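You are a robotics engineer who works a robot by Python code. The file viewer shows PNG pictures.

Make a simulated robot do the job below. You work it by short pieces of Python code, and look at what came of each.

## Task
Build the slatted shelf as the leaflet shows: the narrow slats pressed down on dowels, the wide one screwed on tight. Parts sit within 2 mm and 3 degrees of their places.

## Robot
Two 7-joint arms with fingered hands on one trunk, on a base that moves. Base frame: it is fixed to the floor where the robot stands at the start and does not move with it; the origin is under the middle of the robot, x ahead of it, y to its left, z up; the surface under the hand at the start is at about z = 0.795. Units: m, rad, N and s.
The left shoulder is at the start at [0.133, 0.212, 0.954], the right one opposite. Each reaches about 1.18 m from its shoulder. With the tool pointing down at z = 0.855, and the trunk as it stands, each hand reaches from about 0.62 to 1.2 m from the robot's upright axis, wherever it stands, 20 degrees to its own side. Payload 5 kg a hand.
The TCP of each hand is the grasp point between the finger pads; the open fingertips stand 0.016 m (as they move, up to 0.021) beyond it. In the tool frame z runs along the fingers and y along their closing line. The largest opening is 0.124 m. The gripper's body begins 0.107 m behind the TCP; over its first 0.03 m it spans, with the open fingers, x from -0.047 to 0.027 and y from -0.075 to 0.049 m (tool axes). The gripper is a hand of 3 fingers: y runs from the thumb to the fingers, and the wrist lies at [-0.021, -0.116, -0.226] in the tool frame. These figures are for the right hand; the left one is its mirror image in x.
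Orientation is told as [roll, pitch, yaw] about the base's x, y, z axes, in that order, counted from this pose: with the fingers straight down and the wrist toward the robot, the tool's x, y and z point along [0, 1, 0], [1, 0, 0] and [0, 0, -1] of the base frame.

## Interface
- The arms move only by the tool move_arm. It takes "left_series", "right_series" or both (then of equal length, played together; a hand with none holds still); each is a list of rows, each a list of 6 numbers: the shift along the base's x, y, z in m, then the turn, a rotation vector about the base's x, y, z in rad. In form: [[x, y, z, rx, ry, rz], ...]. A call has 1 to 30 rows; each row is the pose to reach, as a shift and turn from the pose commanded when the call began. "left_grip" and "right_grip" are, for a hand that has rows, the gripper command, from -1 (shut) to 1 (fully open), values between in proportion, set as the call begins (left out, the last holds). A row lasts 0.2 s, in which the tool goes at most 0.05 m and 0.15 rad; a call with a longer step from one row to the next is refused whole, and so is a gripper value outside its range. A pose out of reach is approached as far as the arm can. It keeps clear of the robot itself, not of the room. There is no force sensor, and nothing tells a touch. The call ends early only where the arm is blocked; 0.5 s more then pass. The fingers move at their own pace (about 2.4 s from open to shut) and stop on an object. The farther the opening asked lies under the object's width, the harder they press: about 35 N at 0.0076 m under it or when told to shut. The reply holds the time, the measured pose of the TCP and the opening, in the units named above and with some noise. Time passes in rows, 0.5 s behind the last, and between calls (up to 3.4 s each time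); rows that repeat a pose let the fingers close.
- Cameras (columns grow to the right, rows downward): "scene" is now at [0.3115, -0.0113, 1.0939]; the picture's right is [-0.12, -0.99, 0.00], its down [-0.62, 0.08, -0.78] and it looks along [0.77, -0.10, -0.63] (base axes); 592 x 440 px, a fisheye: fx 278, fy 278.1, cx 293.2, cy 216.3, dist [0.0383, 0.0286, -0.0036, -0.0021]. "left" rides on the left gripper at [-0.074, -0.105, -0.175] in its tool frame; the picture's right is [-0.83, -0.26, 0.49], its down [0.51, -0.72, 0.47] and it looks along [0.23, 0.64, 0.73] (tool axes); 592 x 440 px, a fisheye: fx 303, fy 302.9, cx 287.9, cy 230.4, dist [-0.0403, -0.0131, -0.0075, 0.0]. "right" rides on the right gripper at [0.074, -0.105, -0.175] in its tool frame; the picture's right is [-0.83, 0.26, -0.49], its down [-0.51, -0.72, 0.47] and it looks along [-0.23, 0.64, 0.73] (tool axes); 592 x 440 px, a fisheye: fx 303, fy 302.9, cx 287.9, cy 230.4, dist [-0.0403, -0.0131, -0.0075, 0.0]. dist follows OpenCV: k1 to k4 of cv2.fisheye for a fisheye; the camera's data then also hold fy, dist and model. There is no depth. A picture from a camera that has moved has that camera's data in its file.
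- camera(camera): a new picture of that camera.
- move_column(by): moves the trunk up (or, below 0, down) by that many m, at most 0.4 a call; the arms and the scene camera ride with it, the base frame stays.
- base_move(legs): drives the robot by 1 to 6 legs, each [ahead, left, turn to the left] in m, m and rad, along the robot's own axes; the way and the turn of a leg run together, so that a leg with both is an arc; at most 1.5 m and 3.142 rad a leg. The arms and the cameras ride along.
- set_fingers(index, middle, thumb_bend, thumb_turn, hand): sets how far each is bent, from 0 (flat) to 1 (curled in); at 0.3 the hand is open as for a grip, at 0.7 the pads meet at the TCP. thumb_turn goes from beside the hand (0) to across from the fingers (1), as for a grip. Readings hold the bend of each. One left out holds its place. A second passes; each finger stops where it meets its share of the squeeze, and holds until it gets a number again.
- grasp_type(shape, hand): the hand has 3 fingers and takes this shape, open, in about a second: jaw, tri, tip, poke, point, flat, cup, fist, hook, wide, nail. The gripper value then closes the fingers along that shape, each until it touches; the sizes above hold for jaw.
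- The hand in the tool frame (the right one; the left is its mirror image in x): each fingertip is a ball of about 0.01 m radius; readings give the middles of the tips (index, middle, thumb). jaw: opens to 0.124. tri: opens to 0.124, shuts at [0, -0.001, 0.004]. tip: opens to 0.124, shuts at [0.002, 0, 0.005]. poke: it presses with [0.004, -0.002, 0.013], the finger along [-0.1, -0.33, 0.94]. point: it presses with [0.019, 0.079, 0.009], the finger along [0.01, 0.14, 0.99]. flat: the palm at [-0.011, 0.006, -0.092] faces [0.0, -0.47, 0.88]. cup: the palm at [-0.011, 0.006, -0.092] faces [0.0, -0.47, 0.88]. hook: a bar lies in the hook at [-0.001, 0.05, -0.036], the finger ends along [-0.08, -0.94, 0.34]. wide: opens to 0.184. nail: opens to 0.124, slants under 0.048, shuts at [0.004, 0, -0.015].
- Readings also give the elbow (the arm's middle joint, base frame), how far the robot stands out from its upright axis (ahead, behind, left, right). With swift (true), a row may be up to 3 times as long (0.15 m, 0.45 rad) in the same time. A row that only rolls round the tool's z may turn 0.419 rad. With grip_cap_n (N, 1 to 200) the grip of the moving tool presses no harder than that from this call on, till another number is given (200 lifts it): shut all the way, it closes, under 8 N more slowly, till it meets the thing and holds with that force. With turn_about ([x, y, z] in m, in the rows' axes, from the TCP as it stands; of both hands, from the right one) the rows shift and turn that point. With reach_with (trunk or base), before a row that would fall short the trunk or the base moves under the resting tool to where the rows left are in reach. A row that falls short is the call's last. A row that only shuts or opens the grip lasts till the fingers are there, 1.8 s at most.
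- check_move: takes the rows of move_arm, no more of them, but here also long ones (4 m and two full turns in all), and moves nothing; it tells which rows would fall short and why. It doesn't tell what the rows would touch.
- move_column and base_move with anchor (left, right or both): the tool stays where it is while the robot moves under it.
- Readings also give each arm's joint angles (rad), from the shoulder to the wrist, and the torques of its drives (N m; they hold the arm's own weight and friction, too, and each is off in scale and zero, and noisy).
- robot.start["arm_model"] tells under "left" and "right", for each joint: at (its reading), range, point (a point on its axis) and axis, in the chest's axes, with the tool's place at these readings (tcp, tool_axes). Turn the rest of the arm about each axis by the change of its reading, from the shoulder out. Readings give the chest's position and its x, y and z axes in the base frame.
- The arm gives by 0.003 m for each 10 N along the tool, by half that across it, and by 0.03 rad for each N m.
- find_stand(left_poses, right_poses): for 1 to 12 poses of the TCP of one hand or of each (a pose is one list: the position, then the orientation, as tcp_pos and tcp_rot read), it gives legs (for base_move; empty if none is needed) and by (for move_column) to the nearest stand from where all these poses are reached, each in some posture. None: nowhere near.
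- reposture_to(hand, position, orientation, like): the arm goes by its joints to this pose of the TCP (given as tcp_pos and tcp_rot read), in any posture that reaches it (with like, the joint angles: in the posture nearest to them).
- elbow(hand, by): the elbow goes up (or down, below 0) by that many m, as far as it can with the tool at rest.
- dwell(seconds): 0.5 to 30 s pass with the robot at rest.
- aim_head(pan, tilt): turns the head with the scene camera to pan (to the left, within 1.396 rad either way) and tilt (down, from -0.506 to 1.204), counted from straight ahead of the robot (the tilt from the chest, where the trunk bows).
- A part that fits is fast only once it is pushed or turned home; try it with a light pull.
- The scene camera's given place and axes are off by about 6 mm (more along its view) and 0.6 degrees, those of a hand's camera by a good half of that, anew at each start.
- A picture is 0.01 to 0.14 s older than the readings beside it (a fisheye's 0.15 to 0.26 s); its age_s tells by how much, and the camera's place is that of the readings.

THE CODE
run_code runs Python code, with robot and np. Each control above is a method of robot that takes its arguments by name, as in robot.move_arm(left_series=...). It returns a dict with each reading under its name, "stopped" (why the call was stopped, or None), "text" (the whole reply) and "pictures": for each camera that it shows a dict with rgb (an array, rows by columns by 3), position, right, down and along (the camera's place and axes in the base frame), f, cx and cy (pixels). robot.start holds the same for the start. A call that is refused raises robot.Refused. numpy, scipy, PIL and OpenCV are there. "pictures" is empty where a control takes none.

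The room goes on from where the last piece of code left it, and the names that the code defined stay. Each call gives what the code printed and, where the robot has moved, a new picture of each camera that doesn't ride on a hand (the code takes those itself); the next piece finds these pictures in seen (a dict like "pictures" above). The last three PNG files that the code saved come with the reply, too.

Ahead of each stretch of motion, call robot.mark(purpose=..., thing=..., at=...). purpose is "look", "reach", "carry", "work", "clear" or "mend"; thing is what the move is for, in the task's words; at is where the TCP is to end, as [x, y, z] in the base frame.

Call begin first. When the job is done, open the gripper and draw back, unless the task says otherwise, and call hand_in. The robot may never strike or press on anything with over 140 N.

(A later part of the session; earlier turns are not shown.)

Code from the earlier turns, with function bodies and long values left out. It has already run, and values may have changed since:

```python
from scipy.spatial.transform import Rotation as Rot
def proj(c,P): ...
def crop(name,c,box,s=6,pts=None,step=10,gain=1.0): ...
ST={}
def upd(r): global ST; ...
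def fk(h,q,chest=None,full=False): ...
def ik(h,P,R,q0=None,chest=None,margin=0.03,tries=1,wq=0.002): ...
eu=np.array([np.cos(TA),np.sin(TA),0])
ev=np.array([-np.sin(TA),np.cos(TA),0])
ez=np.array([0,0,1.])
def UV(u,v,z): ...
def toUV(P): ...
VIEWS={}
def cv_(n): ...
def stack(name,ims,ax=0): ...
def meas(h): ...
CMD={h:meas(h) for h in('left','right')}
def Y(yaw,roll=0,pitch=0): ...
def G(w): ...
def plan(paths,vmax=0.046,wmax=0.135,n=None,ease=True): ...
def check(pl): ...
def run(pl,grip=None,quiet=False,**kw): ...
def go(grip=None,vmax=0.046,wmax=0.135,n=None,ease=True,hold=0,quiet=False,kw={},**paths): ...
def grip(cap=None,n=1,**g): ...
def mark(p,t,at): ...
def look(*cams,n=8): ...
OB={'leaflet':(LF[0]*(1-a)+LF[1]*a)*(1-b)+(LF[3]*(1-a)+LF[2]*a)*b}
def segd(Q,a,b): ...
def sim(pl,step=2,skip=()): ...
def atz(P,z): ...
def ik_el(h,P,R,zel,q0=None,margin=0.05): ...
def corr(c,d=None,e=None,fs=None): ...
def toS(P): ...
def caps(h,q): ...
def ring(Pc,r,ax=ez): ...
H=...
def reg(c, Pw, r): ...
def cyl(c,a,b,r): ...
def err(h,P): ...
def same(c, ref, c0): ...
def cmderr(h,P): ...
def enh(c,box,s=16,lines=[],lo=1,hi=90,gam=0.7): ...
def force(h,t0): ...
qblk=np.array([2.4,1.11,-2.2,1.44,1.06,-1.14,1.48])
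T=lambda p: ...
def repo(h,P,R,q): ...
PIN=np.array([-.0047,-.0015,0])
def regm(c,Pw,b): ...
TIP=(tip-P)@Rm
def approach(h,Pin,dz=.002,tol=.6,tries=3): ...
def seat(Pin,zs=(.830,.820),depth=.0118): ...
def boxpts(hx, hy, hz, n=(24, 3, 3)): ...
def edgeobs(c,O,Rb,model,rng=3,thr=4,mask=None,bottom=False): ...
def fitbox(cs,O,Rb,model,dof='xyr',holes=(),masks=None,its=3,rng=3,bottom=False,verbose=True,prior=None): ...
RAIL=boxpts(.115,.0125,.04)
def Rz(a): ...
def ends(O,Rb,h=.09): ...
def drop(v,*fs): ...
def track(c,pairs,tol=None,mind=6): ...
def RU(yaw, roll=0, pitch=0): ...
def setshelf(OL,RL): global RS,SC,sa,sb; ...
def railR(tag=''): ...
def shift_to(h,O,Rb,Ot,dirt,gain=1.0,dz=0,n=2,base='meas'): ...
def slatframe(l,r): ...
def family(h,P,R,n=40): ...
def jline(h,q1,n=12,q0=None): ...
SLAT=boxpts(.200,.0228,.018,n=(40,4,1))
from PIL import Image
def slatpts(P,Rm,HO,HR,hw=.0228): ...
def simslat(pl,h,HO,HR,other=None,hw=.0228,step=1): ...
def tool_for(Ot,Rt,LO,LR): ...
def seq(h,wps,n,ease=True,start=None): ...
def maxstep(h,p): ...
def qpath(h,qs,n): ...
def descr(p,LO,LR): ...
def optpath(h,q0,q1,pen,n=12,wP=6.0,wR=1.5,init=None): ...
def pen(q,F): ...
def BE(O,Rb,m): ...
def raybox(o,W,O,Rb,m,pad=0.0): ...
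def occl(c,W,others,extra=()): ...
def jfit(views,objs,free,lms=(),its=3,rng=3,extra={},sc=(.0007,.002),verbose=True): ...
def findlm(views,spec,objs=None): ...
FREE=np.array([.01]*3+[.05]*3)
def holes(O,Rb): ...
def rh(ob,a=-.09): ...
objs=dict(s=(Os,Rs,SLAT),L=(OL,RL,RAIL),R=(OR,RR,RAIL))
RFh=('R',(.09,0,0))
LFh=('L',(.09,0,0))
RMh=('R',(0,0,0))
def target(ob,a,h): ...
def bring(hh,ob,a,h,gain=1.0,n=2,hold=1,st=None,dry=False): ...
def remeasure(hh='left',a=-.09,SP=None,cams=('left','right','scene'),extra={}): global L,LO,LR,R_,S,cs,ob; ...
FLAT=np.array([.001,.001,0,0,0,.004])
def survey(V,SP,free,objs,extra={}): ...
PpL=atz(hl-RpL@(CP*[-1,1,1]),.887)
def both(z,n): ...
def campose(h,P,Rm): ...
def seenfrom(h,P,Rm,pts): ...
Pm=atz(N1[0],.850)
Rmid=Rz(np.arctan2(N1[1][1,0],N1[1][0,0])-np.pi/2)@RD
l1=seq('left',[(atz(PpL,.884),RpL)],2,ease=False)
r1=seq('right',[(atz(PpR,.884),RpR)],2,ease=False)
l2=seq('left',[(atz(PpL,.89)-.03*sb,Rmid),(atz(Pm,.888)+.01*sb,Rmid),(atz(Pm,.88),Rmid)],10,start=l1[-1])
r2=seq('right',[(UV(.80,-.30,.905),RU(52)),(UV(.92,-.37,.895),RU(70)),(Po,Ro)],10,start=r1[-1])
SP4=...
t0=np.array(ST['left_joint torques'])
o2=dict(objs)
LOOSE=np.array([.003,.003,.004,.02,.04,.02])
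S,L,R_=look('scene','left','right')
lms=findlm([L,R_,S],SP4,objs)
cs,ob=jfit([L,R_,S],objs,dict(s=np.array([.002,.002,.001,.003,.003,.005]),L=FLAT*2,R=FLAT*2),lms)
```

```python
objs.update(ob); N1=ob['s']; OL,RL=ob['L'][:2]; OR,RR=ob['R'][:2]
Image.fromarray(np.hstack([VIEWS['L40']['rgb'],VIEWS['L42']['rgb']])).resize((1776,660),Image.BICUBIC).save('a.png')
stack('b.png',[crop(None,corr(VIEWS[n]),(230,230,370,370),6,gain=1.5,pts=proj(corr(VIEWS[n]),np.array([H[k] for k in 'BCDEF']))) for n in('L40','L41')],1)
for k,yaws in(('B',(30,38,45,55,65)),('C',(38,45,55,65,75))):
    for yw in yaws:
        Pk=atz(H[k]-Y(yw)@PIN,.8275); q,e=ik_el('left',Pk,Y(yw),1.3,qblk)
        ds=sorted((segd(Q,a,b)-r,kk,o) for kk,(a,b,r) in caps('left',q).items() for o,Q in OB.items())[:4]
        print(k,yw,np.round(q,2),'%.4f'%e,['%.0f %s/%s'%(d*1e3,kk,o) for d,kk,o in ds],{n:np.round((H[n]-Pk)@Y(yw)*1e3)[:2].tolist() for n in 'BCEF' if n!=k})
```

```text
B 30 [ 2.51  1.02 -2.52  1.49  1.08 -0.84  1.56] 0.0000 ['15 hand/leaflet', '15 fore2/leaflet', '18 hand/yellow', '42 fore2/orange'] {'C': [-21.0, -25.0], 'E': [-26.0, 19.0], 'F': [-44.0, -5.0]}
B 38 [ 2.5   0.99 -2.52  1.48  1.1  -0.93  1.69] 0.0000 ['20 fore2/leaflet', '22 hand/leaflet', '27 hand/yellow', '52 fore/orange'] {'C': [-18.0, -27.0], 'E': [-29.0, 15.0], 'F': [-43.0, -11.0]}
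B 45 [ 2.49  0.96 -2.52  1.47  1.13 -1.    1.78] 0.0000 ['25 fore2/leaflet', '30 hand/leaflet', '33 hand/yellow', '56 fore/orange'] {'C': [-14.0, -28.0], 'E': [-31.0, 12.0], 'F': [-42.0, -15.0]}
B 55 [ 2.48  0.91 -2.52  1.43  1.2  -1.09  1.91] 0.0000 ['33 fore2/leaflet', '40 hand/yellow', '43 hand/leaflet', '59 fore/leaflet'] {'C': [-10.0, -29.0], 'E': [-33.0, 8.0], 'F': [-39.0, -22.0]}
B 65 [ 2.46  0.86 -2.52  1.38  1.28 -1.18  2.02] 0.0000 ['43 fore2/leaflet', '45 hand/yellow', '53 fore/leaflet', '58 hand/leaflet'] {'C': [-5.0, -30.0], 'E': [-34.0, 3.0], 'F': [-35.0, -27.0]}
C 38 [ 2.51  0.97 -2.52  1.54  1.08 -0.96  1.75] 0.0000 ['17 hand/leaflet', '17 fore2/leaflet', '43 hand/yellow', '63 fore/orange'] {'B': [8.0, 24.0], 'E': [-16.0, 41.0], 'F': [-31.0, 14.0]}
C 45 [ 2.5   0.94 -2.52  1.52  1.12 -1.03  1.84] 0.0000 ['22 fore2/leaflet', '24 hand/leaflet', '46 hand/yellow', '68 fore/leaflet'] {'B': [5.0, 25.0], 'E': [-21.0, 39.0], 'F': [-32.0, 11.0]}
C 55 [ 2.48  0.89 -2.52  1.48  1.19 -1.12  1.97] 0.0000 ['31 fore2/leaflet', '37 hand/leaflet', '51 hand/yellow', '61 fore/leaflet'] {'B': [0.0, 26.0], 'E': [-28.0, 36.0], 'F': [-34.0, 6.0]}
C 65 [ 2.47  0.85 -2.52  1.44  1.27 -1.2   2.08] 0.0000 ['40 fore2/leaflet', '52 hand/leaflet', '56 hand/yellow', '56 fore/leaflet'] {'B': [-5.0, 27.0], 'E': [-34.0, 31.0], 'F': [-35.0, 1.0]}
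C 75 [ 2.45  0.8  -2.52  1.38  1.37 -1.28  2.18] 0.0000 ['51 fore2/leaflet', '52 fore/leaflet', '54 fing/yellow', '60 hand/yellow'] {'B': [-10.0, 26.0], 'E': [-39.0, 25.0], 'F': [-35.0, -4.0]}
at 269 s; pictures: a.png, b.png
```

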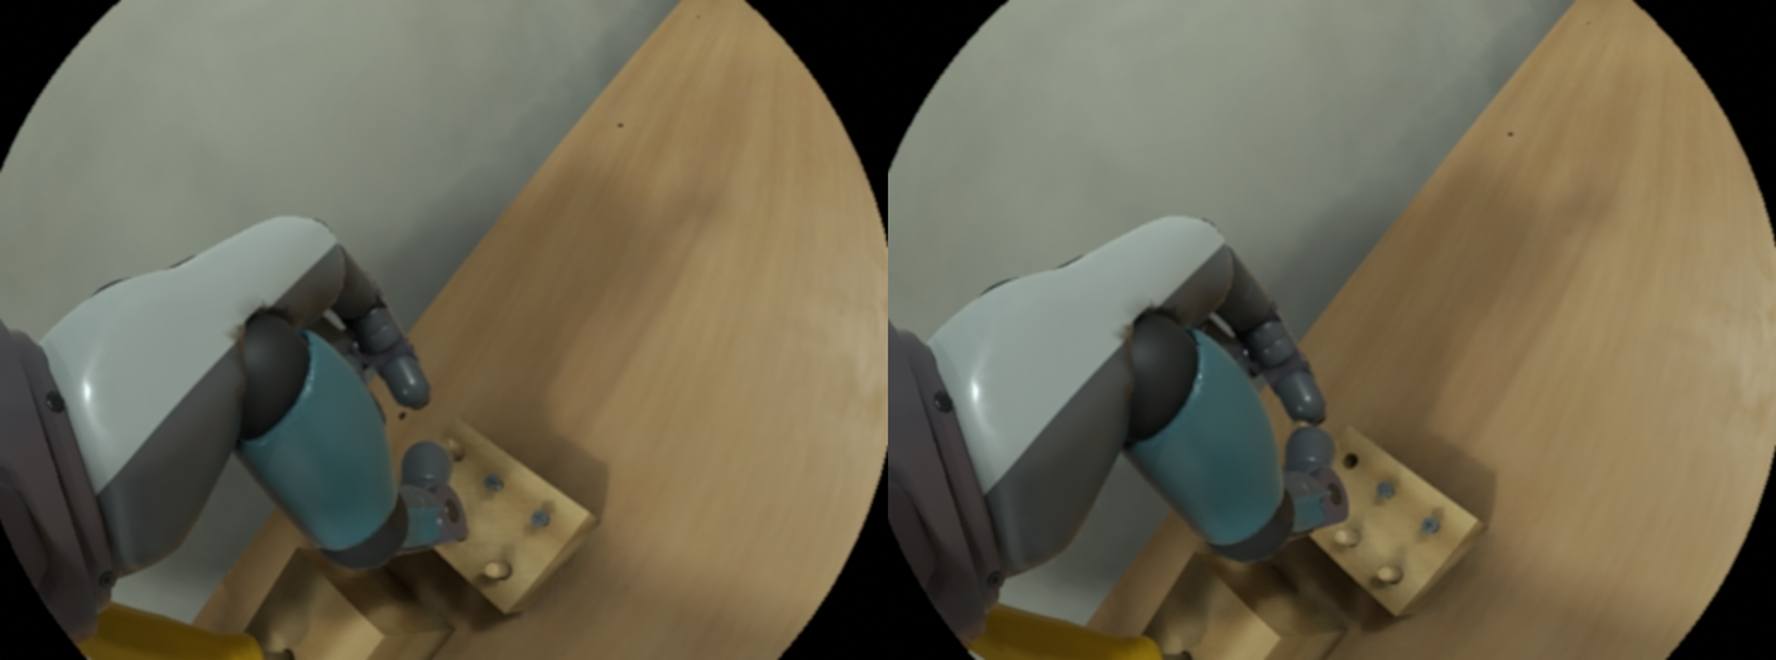

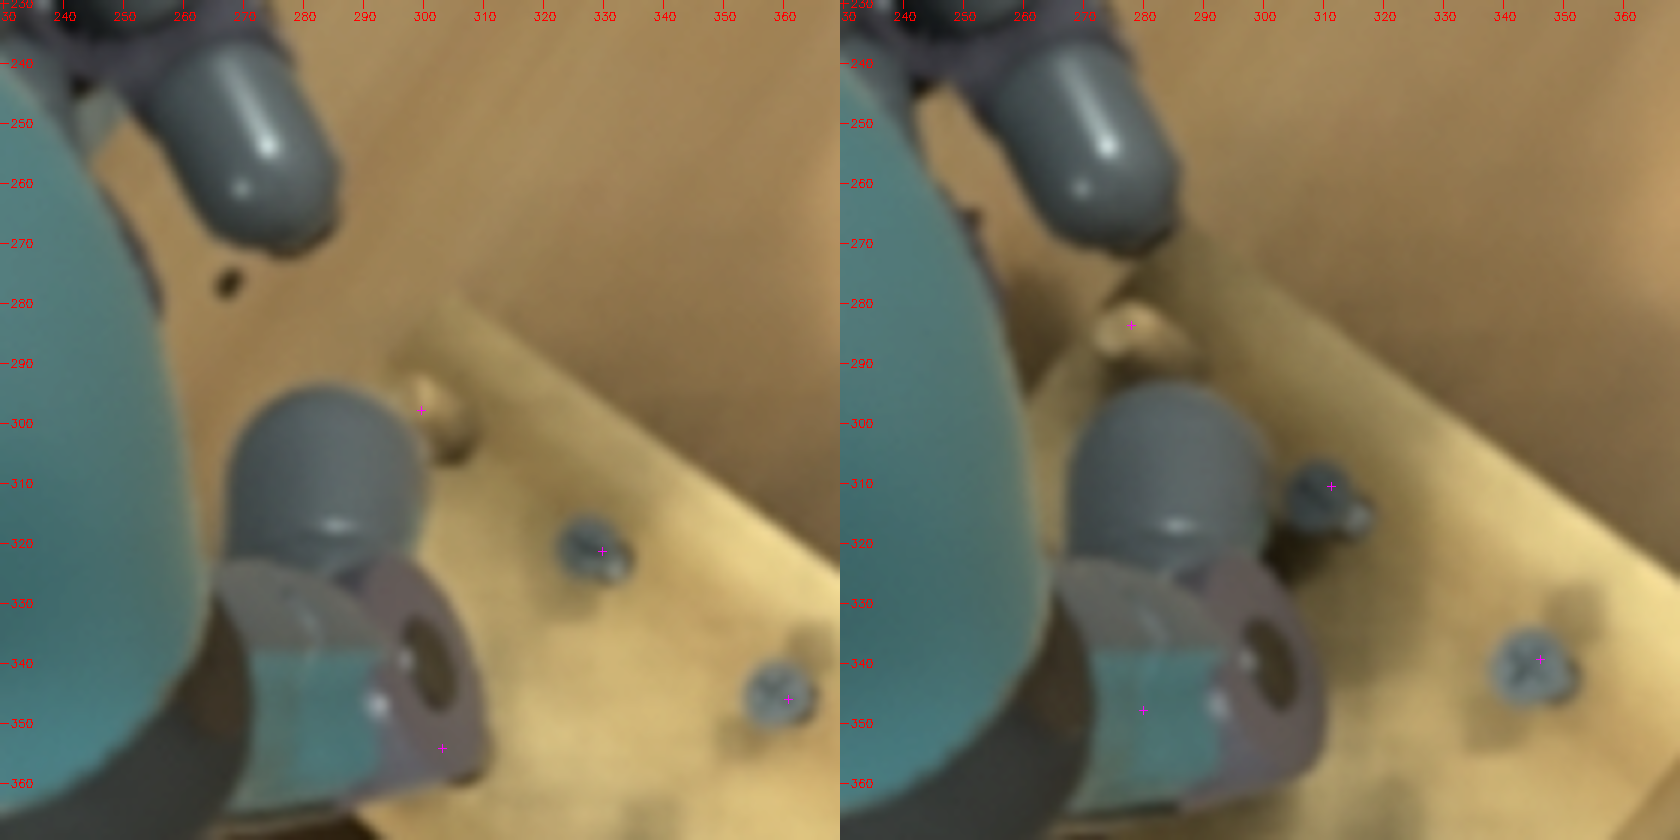

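```python
YB=Y(37); Pg=atz(H['B']-YB@PIN,.8275)
up=seq('left',[(UV(.757,-.10,.885),Rmid),(UV(.775,-.09,.93),Rmid)],4)
way=seq('left',[(UV(.86,-.02,1.05),Y(-18)),(UV(.96,.15,1.085),Y(-11)),(UV(1.0,.48,1.075),Y(16)),(atz(Pg,1.05)+.02*eu-.02*ev,Y(35)),(atz(Pg,1.0),YB)],26,start=up[-1])
pl=dict(left=up+way); print(maxstep('left',pl['left'])); sim(pl); check(pl)
q=np.array(ST['left_joint angles'])
for P_,R__ in pl['left'][::3]:
    q,e=ik('left',P_,R__,q,margin=0,wq=.001); print(np.round(toUV(P_),2),np.round(toUV(fk('left',q,full=True)[2][3]),2))
```

```text
(np.float64(0.03914486795438272), np.float64(0.07027479579897054))
left ['226 fore/le', '238 fing/le', '228 fing/le', '201 fing/le', '159 fing/le', '117 thumb/le', '83 thumb/le', '89 thumb/le', '111 thumb/le', '129 thumb/le', '138 thumb/le', '137 thumb/le', '131 thumb/le', '90 thumb/ye', '64 thumb/ye', '64 thumb/ye'] 
  q [ 2.5231  1.1378 -2.0945  1.5311  1.1127 -1.275   1.3824] elbow [0.4173 0.658  1.2743]
every row is in reach
left fingertips at the last pose, as now bent (base frame): [[1.159, 0.307, 0.995], [1.144, 0.325, 0.995], [1.088, 0.263, 0.996]]
[ 0.76 -0.1   0.87] [0.72 0.31 1.29]
[ 0.77 -0.09  0.93] [0.7  0.33 1.33]
[ 0.82 -0.06  1.01] [0.67 0.38 1.37]
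[0.89 0.01 1.06] [0.64 0.44 1.38]
[0.95 0.12 1.08] [0.6  0.49 1.37]
[0.98 0.23 1.08] [0.57 0.54 1.36]
[1.   0.34 1.08] [0.54 0.57 1.34]
[1.   0.46 1.08] [0.5  0.6  1.32]
[0.98 0.57 1.07] [0.46 0.63 1.31]
[0.95 0.68 1.04] [0.43 0.65 1.29]
at 269 s; pictures: scene
```

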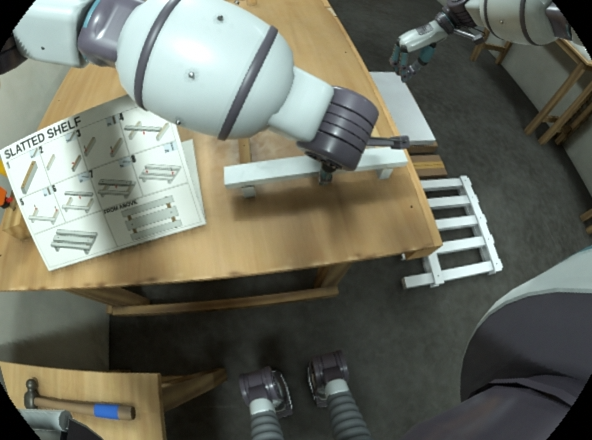

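```python
mark('reach','third dowel',Pg)
run(dict(left=up),quiet=True)
r=upd(robot.grasp_type(shape='nail',hand='left'))
run(dict(left=way),dict(left=G(.02))); print(ST['left_fingertips'])
pl=plan(dict(left=[(atz(Pg,.858),YB)])); sim(pl,step=1)
```

```text
left t 276.8 uv [0.932  0.687  0.9981] rpy [ 0.   -0.11 37.18] err mm [ 0.4 -0.5 -1.9] mrad [ 1.7 -1.   3.2] w 0.0198 
   q [ 2.538  1.134 -2.117  1.538  1.115 -1.271  1.393] elbow uv [0.4176 0.6557 1.277 ] tq [ 47.91 -19.48  26.79  -3.74  -1.21   0.33   0.32]
[[-0.0054, 0.0196, -0.0145], [0.0121, -0.0045, -0.0575], [-0.0032, -0.0211, -0.0158]]
left ['63 thumb/ye', '59 hand/ye', '39 hand/ye', '30 hand/ye', '27 hand/ye', '27 hand/ye'] 
  q [ 2.3522  1.1042 -2.1732  1.5066  1.0164 -1.0898  1.5473] elbow [0.4416 0.6548 1.2363]
at 277 s; pictures: scene
```

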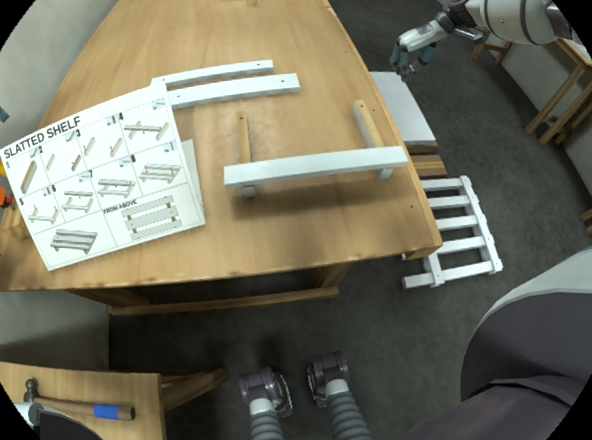

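```python
def clr(h,q,n=5): return ['%.0f %s/%s'%(d*1e3,kk,o) for d,kk,o in sorted((segd(Q,a,b)-r,kk,o) for kk,(a,b,r) in caps(h,q).items() for o,Q in OB.items())[:n]]
q=np.array(ST['left_joint angles'])
for z in(.95,.9,.858,.8275): q,e=ik('left',atz(Pg,z),YB,q,margin=0,wq=.001)
print(q,clr('left',q),clr('left',np.array(VIEWS['L26']['st']['left_joint angles'])))
go(left=[(atz(Pg,.856),YB)],vmax=.035,hold=1); print(clr('left',np.array(ST['left_joint angles'])))
L=look('left'); c=corr(L)
crop('a.png',c,(230,230,370,370),6,gain=1.5,pts=proj(c,np.array([H[k] for k in 'BCEF'])));
```

```text
[ 2.3072  1.0892 -2.1825  1.4879  0.9946 -1.0506  1.5828] ['16 fore2/leaflet', '21 hand/leaflet', '26 hand/yellow', '32 fore/orange', '43 fore2/orange'] ['7 fore2/leaflet', '10 hand/yellow', '10 fore/orange', '18 fore2/orange', '21 hand/leaflet']
left t 278.4 uv [0.9353 0.6887 0.8542] rpy [ 0.11 -0.11 37.01] err mm [ 3.7  1.3 -1.8] mrad [2.7 0.7 0.2] w 0.0198 
   q [ 2.297  1.105 -2.117  1.491  0.998 -1.096  1.539] elbow uv [0.4461 0.6569 1.2276] tq [49.62 -8.55 25.59 -3.17 -1.14  0.29  0.34]
['29 hand/yellow', '37 hand/leaflet', '40 fore2/leaflet', '50 fore/orange', '61 fore2/orange']
['L74']
at 278 s; pictures: scene, a.png
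```

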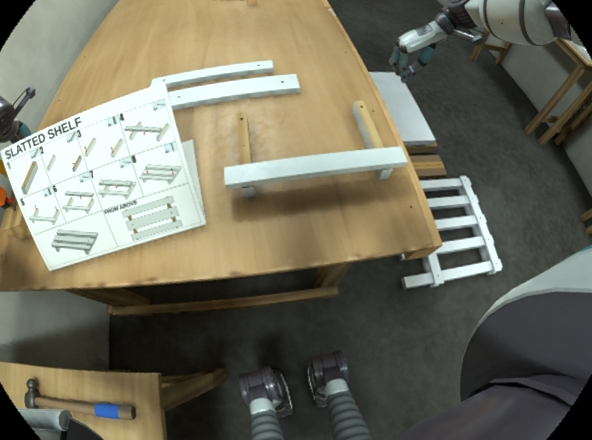

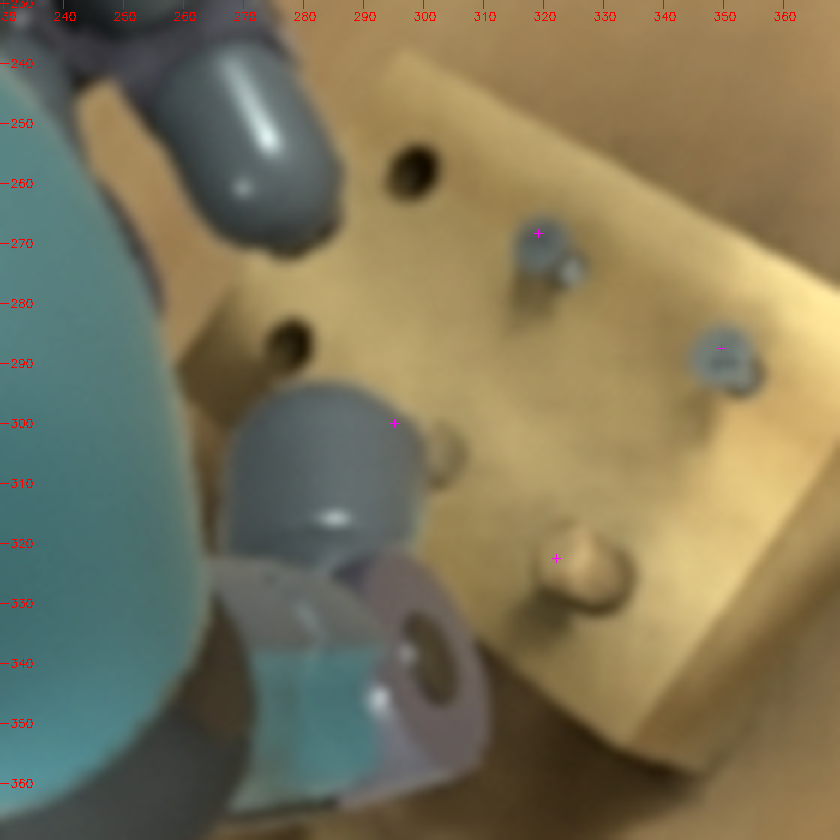

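```python
def terr(h,P): Pm,Rm=meas(h); return np.round((Pm-P)@Rm*1e3,2)
e=(Pg-meas('left')[0])*[1,1,0]
go(left=[(atz(Pg+.4*e,.840),YB)],n=3,quiet=True); print(terr('left',Pg))
L=look('left'); c=corr(L)
crop('a.png',c,(230,230,370,370),6,gain=1.5,pts=proj(c,np.array([H[k] for k in 'BCEF'])));
```

```text
[ -0.54   0.23 -13.9 ]
['L75']
at 279 s; pictures: scene, a.png
```

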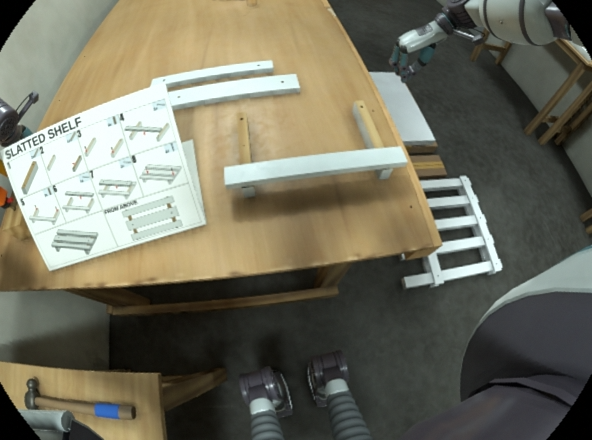

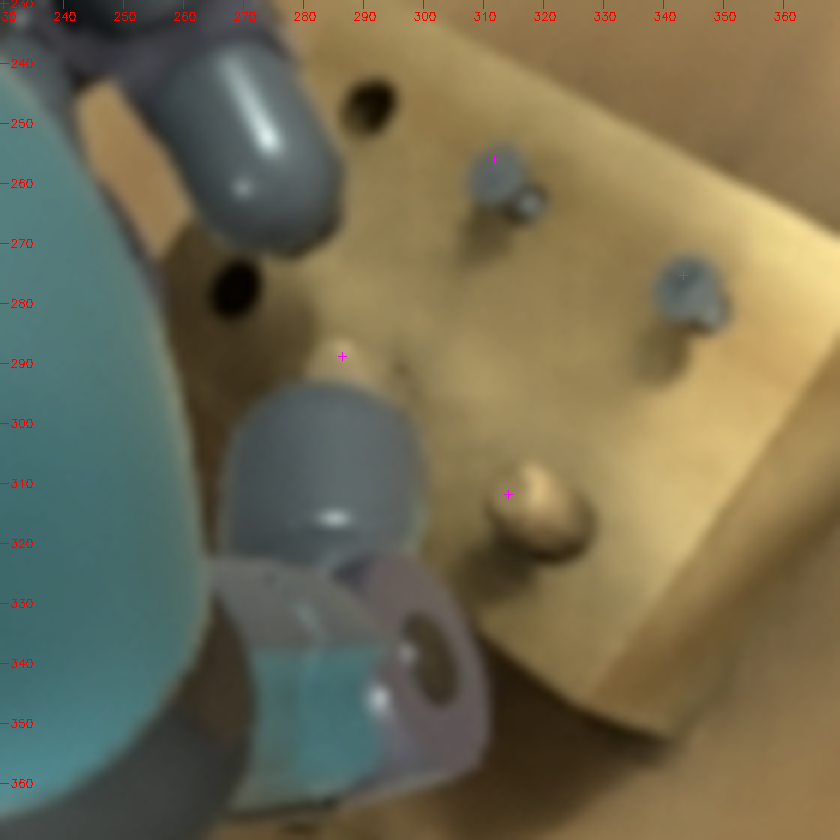

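```python
go(left=[(atz(CMD['left'][0],.8272),YB)],n=2,hold=1,quiet=True); print(terr('left',Pg),clr('left',np.array(ST['left_joint angles']),3))
L=look('left'); c=corr(L)
stack('a.png',[crop(None,cc,(240,240,340,340),8,gain=1.6,pts=proj(cc,np.array([H[k] for k in 'BCDEF']))) for cc in(c,corr(VIEWS['L41']))],1)
```

```text
[-1.03 -0.16 -0.4 ] ['15 fore2/leaflet', '20 hand/leaflet', '26 hand/yellow']
['L76']
at 280 s; pictures: scene, a.png
```

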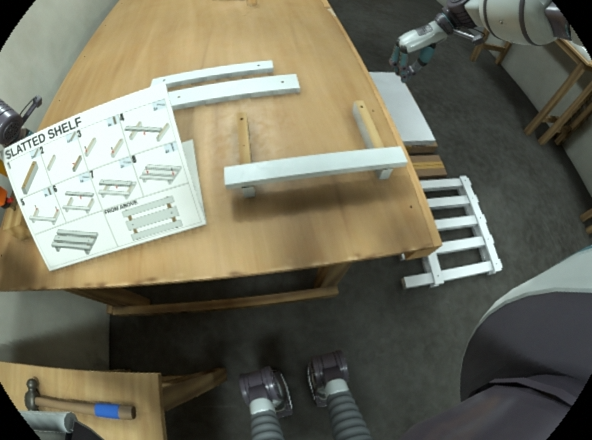

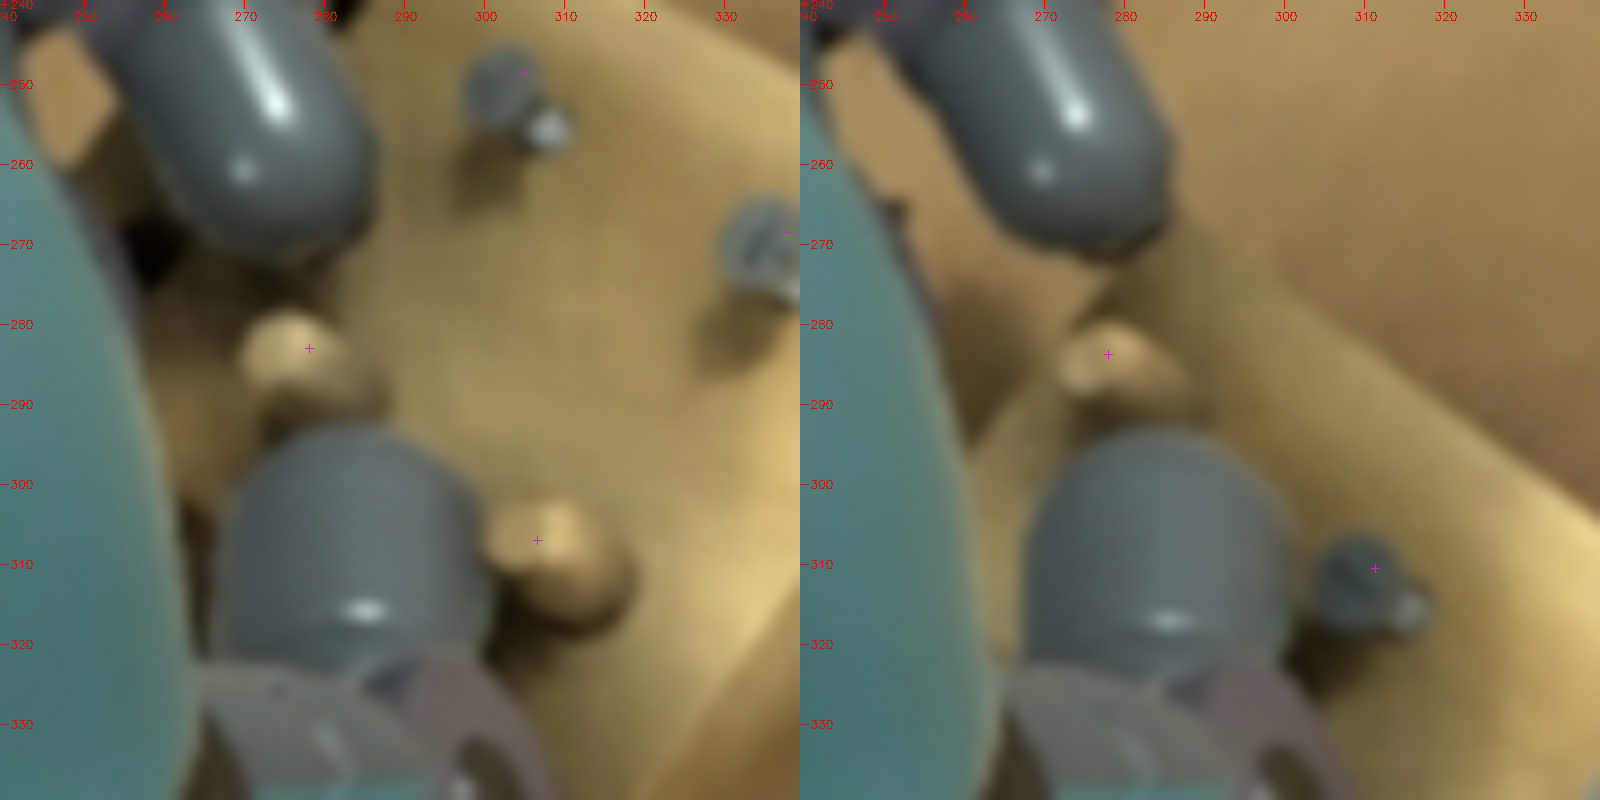

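```python
Pc=CMD['left'][0]+YB@np.array([.0013,0,0])
run({'left':[(Pc,YB)]},quiet=True); print(terr('left',Pg))
grip(cap=8,left=-1); print(ST['left_fingertips'])
mark('carry','third dowel',atz(Pg,.8675))
go(left=[(atz(Pc,.8675),YB)],n=5,ease=False,hold=1); print(ST['left_fingertips'])
L=look('left'); c=corr(L)
stack('a.png',[crop(None,cc,(240,240,340,340),8,gain=1.6) for cc in(c,corr(VIEWS['L42']))],1)
```

```text
[ 1.15 -1.4  -0.  ]
left t 282.5 uv [0.9301 0.6869 0.8274] rpy [ 0.06 -0.11 37.01] err mm [ 1.1 -0.7  0.2] mrad [ 2.2 -0.2  0.2] w 0.0034 
   q [ 2.253  1.105 -2.114  1.491  0.969 -1.07   1.571] elbow uv [0.4441 0.6546 1.2167] tq [49.41 -7.49 25.27 -2.56 -0.91  0.22  0.31]
[[-0.0062, 0.0096, -0.0132], [0.0124, -0.0047, -0.0629], [-0.0023, -0.013, -0.0169]]
left t 284.0 uv [0.9295 0.6883 0.8687] rpy [ 0.06 -0.06 37.13] err mm [0.5 0.7 1.2] mrad [1.4 0.3 2.2] w 0.0016 
   q [ 2.295  1.129 -2.075  1.515  0.991 -1.129  1.52 ] elbow uv [0.4347 0.6586 1.2286] tq [47.98 -9.56 25.59 -3.38 -0.99  0.13  0.29]
[[-0.0062, 0.0096, -0.0132], [0.0126, -0.0037, -0.0706], [-0.0023, -0.013, -0.0169]]
['L77']
at 284 s; pictures: scene, a.png
```

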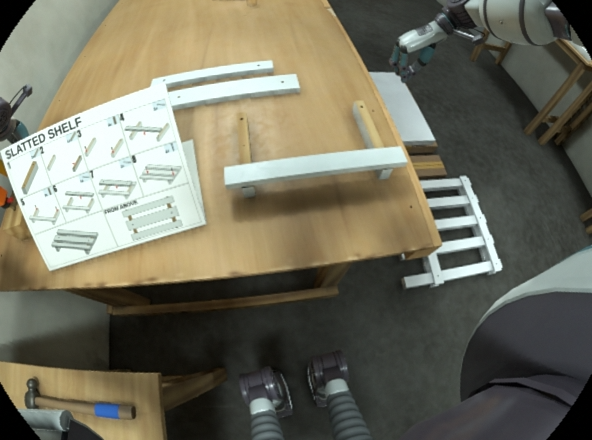

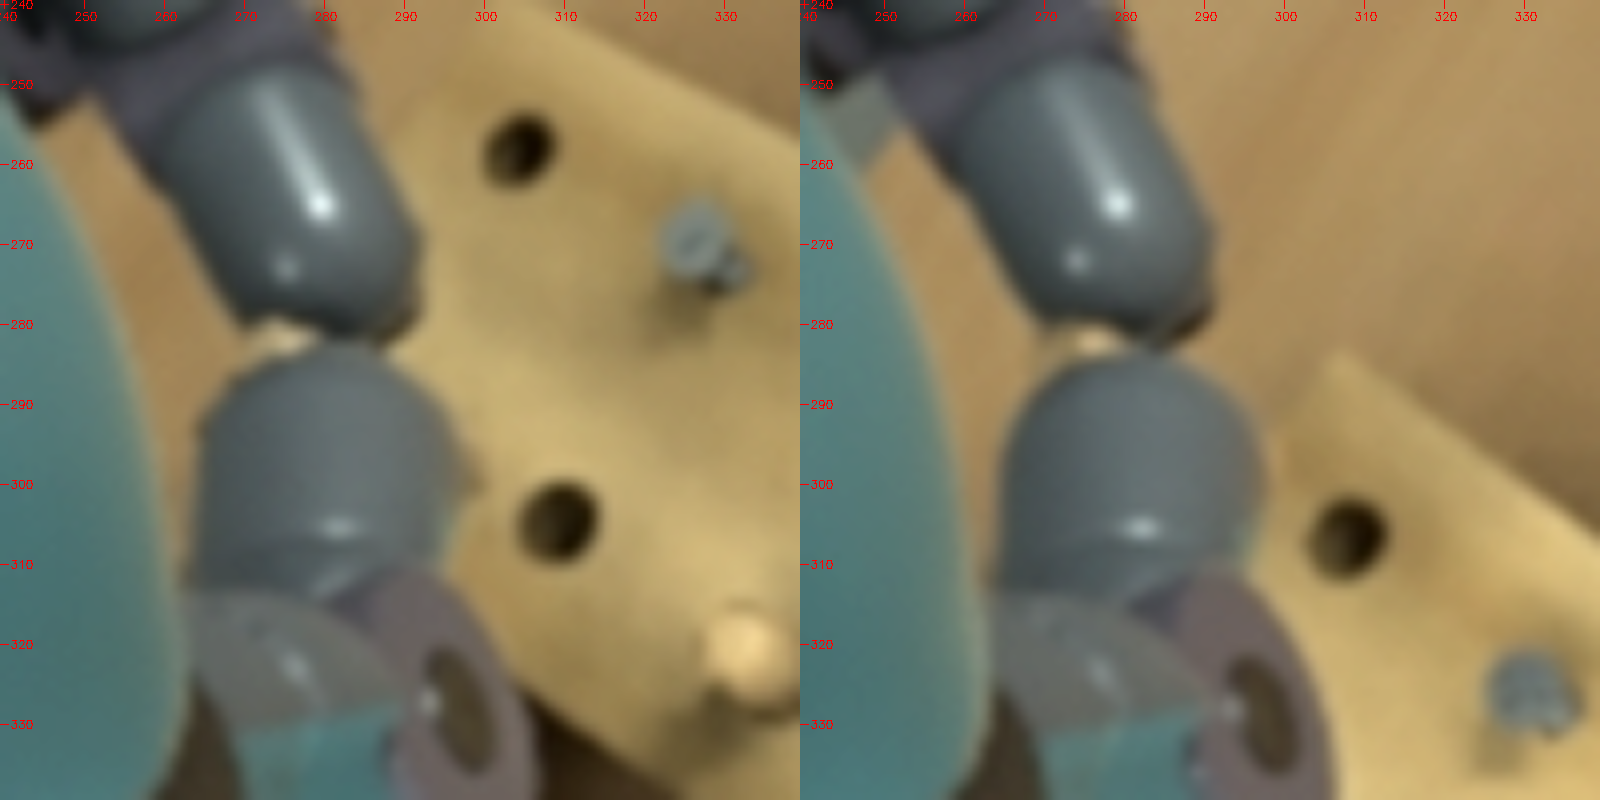

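```python
FR=OR+.09*RR[:,0]; FL=OL+.09*RL[:,0]; YI=Y(-25)
Pin=FR-YI@TIP; Phov=Pin+[0,0,.010]; print(toUV(Pin))
pl=plan(dict(left=[(atz(Pg,.97),YB),(UV(1.0,.5,1.07),Y(15)),(UV(.98,.13,1.075),Y(-14)),(UV(.955,-.17,.98),Y(-24)),(atz(Pin,.89),YI),(Phov,YI)]),vmax=.047)
print(len(pl['left'])); sim(pl)
for ze in(1.0,1.05,1.1,1.2):
    q,e=ik_el('left',Pin,YI,ze,[2.0,.0,-1.7,1.8,.8,-1.5,1.8]); print(ze,np.round(q,2),'%.4f'%e,np.round(toUV(fk('left',q,full=True)[2][3]),2),clr('left',q,3))
```

```text
[ 0.9424 -0.2448  0.8444]
27
left ['53 hand/ye', '87 thumb/ye', '124 thumb/le', '141 thumb/le', '135 thumb/le', '113 thumb/le', '87 thumb/le', '103 thumb/le', '167 thumb/le', '232 fore/le', '226 fore/le', '230 fore/le', '194 elb/le', '186 elb/le'] 
  q [ 2.1816 -0.1029 -1.9239  1.4795  1.0013 -1.174   1.6338] elbow [0.7316 0.189  1.2275]
1.0 [ 1.64 -0.07 -1.34  1.47  0.47 -1.55  1.21] 0.0000 [0.69 0.2  1.  ] ['52 elb/leaflet', '52 upper/leaflet', '82 fore2/leaflet']
1.05 [ 1.77 -0.05 -1.48  1.47  0.61 -1.48  1.33] 0.0000 [0.71 0.21 1.05] ['71 elb/leaflet', '71 upper/leaflet', '99 fore2/leaflet']
1.1 [ 1.89 -0.05 -1.61  1.47  0.73 -1.4   1.43] 0.0000 [0.72 0.21 1.1 ] ['95 elb/leaflet', '95 upper/leaflet', '120 fore2/leaflet']
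1.2 [ 2.12 -0.09 -1.88  1.47  0.94 -1.21  1.61] 0.0000 [0.73 0.2  1.2 ] ['162 elb/leaflet', '162 upper/leaflet', '177 fore2/leaflet']
at 284 s; pictures: none, as the robot has not moved
```

```python
pl['left'].append(pl['left'][-1])
mark('carry','third dowel',Pin)
run(pl); print(ST['left_fingertips'])
S,L,R_=look('scene','left','right')
P,Rm=meas('left'); tip=P+Rm@TIP
cL=reg(L,FR,5); cR=reg(R_,FR,4)
ims=[]
for c in(cL,cR):
    u,v=np.round(proj(c,(tip+FR)/2)).astype(int); ims.append(enh(c,(u-25,v-25,u+25,v+25),s=16,lines=cyl(c,tip,tip-.03*Rm[:,2],.004)+[ring(FR,.004,ez)],hi=98))
stack('a.png',ims,1)
```

```text
left t 289.8 uv [ 0.9439 -0.245   0.8548] rpy [  0.23   0.   -25.04] err mm [ 1.5 -0.2  0.4] mrad [ 4.  -0.2 -0.7] w 0.0017 
   q [ 1.976 -0.054 -1.681  1.48   0.81  -1.365  1.48 ] elbow uv [0.7309 0.2115 1.133 ] tq [59.84 -2.52 26.18  1.79 -1.24  0.3   0.37]
[[-0.0062, 0.0096, -0.0132], [0.0128, -0.0028, -0.071], [-0.002, -0.0126, -0.0171]]
['S78', 'L78', 'R78']
reg L78 [3.75 2.26]
reg R78 [-0.76  1.7 ]
at 290 s; pictures: scene, a.png
```

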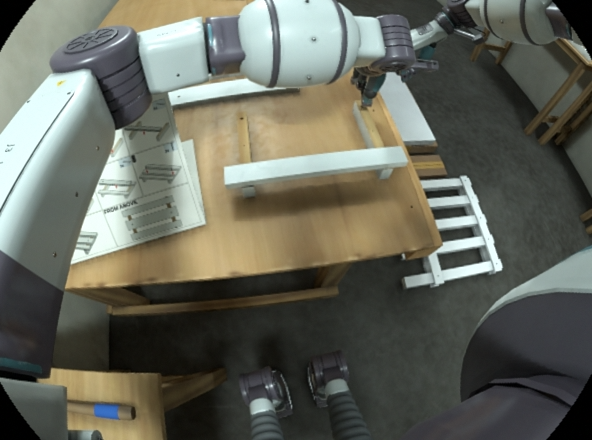

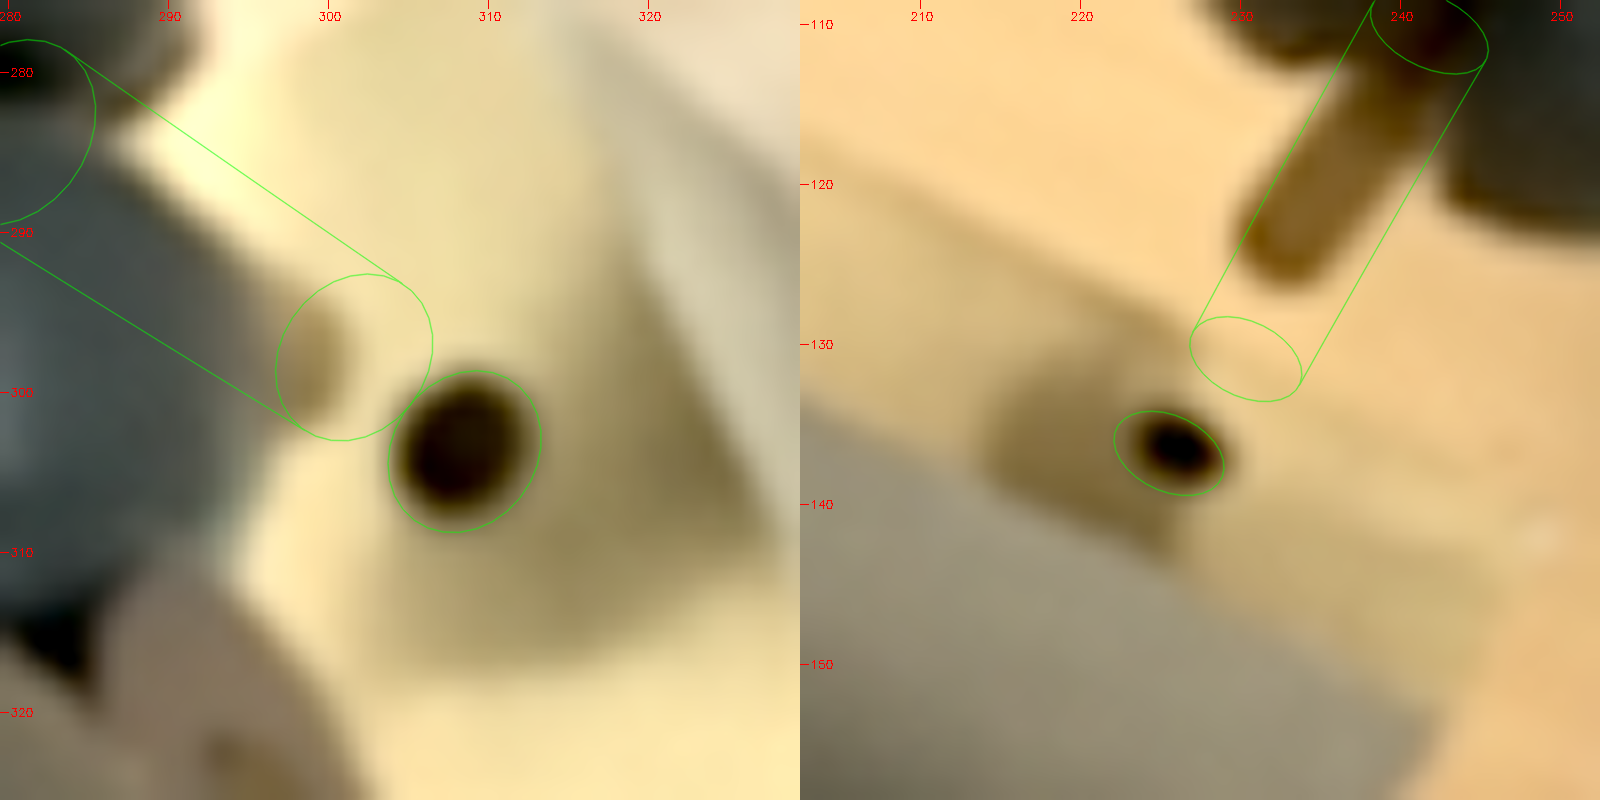

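```python
S,L,R_=look('scene','left','right'); print([c.get('age_s') for c in(S,L,R_)])
print(toUV(L['position']-VIEWS['L78']['position'])*1e3)
cL=reg(L,FR,5); cR=reg(R_,FR,4)
ims=[]
for c in(cL,cR):
    u,v=np.round(proj(c,(tip+FR)/2)).astype(int); ims.append(enh(c,(u-25,v-25,u+25,v+25),s=16,lines=cyl(c,tip,tip-.03*Rm[:,2],.004)+[ring(FR,.004,ez)],hi=98))
stack('a.png',ims,1)
```

```text
['S79', 'L79', 'R79']
[0.159, 0.235, 0.255]
[0. 0. 0.]
reg L79 [3.75 2.27]
reg R79 [-0.77  1.7 ]
at 290 s; pictures: a.png
```

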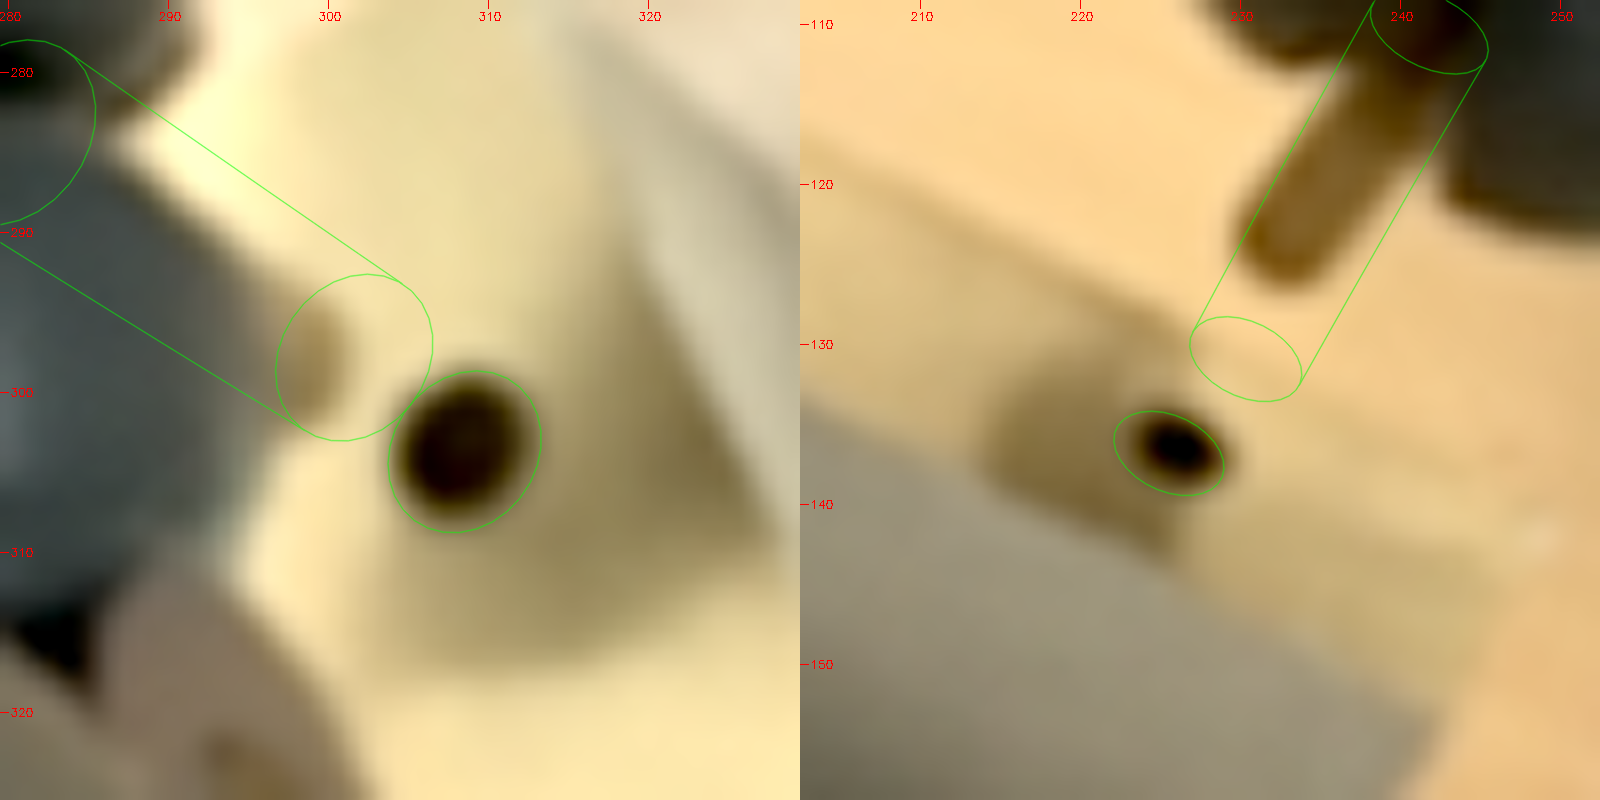

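```python
def tipcheck(hole,name='a.png',rl=5,rr=4,regs=None):
    global S,L,R_,cL,cR
    S,L,R_=look('scene','left','right'); P,Rm=meas('left'); tip=P+Rm@TIP
    cL=reg(L,hole,rl) if regs is None else cv_(L); cR=reg(R_,hole,rr) if regs is None else cv_(R_); ims=[]
    for c in(cL,cR):
        u,v=np.round(proj(c,(tip+hole)/2)).astype(int); ims.append(enh(c,(u-25,v-25,u+25,v+25),s=16,lines=cyl(c,tip,tip-.03*Rm[:,2],.0035)+[ring(hole,.004,ez)],hi=98))
    stack(name,ims,1); print('tip-hole',toS(tip)-toS(hole))
go(left=[(Pin+[0,0,.004]+.3*(Pin-meas('left')[0])*[1,1,0],YI)],n=2,hold=1,quiet=True); print(err('left',Pin))
tipcheck(FR)
```

```text
[-0.87  0.76  4.91]
['S80', 'L80', 'R80']
reg L80 [2.27 0.44]
reg R80 [-0.23  0.72]
tip-hole [-0.85  0.8   4.89]
at 291 s; pictures: scene, a.png
```

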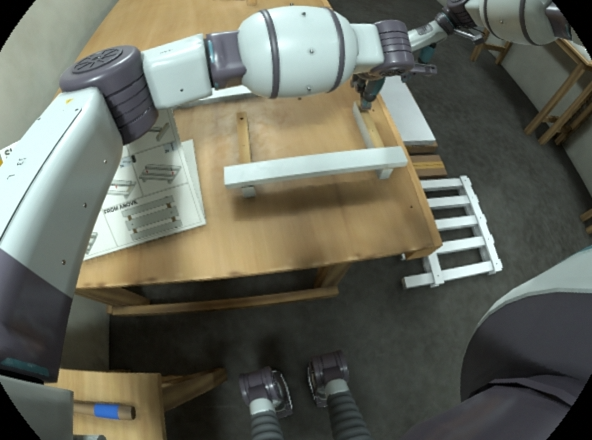

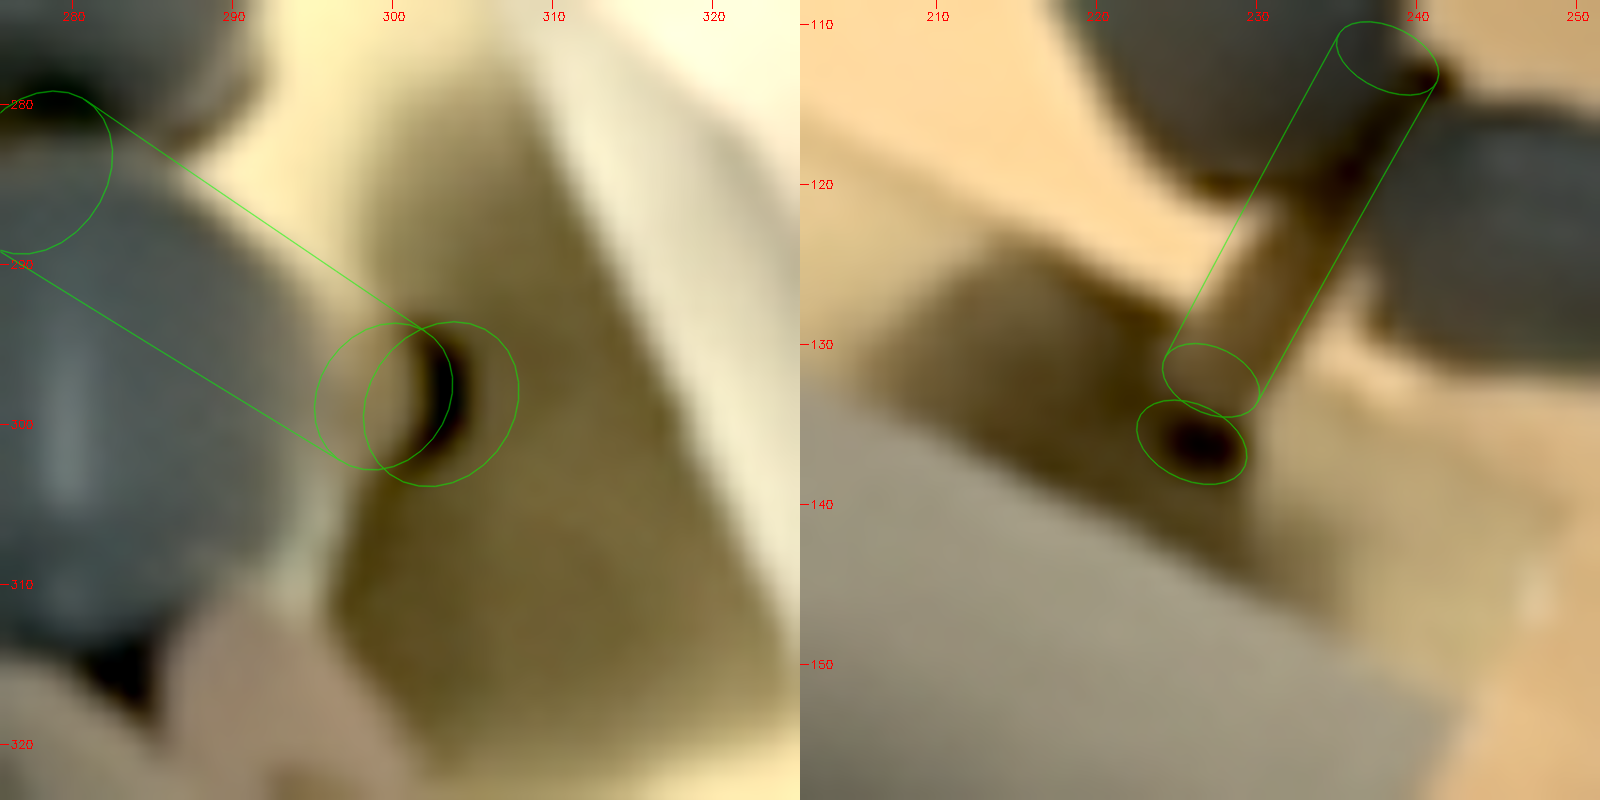

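```python
Pin=Pin+.0003*sa
e=(Pin-meas('left')[0])*[1,1,0]
go(left=[(atz(CMD['left'][0]+.5*e,Pin[2]+.002),YI)],n=1,quiet=True); print(err('left',Pin),cmderr('left',Pin))
if np.linalg.norm(err('left',Pin)[:2])>.7:
    e=(Pin-meas('left')[0])*[1,1,0]; go(left=[(CMD['left'][0]+.5*e,YI)],n=1,quiet=True); print(err('left',Pin),cmderr('left',Pin))
if np.linalg.norm(err('left',Pin)[:2])<.9:
    t0=np.array(ST['left_joint torques']); mark('work','third dowel',Pin-[0,0,.005])
    go(left=[(atz(CMD['left'][0],Pin[2]-.005),YI)],n=2,ease=False,hold=1,quiet=True); print(err('left',Pin),force('left',t0),ST['left_fingertips'])
tipcheck(FR,regs=0)
```

```text
[0.08 1.11 2.61] [-0.18 -0.3   2.  ]
[ 0.63 -0.07  2.21] [-0.23 -0.86  2.  ]
[ 0.89 -0.51 -5.59] [-0.3  0.8  0.8] [[-0.0062, 0.0096, -0.0132], [0.0128, -0.0028, -0.071], [-0.0034, -0.0141, -0.0165]]
['S81', 'L81', 'R81']
tip-hole [ 1.22 -0.48 -5.61]
at 292 s; pictures: scene, a.png
```

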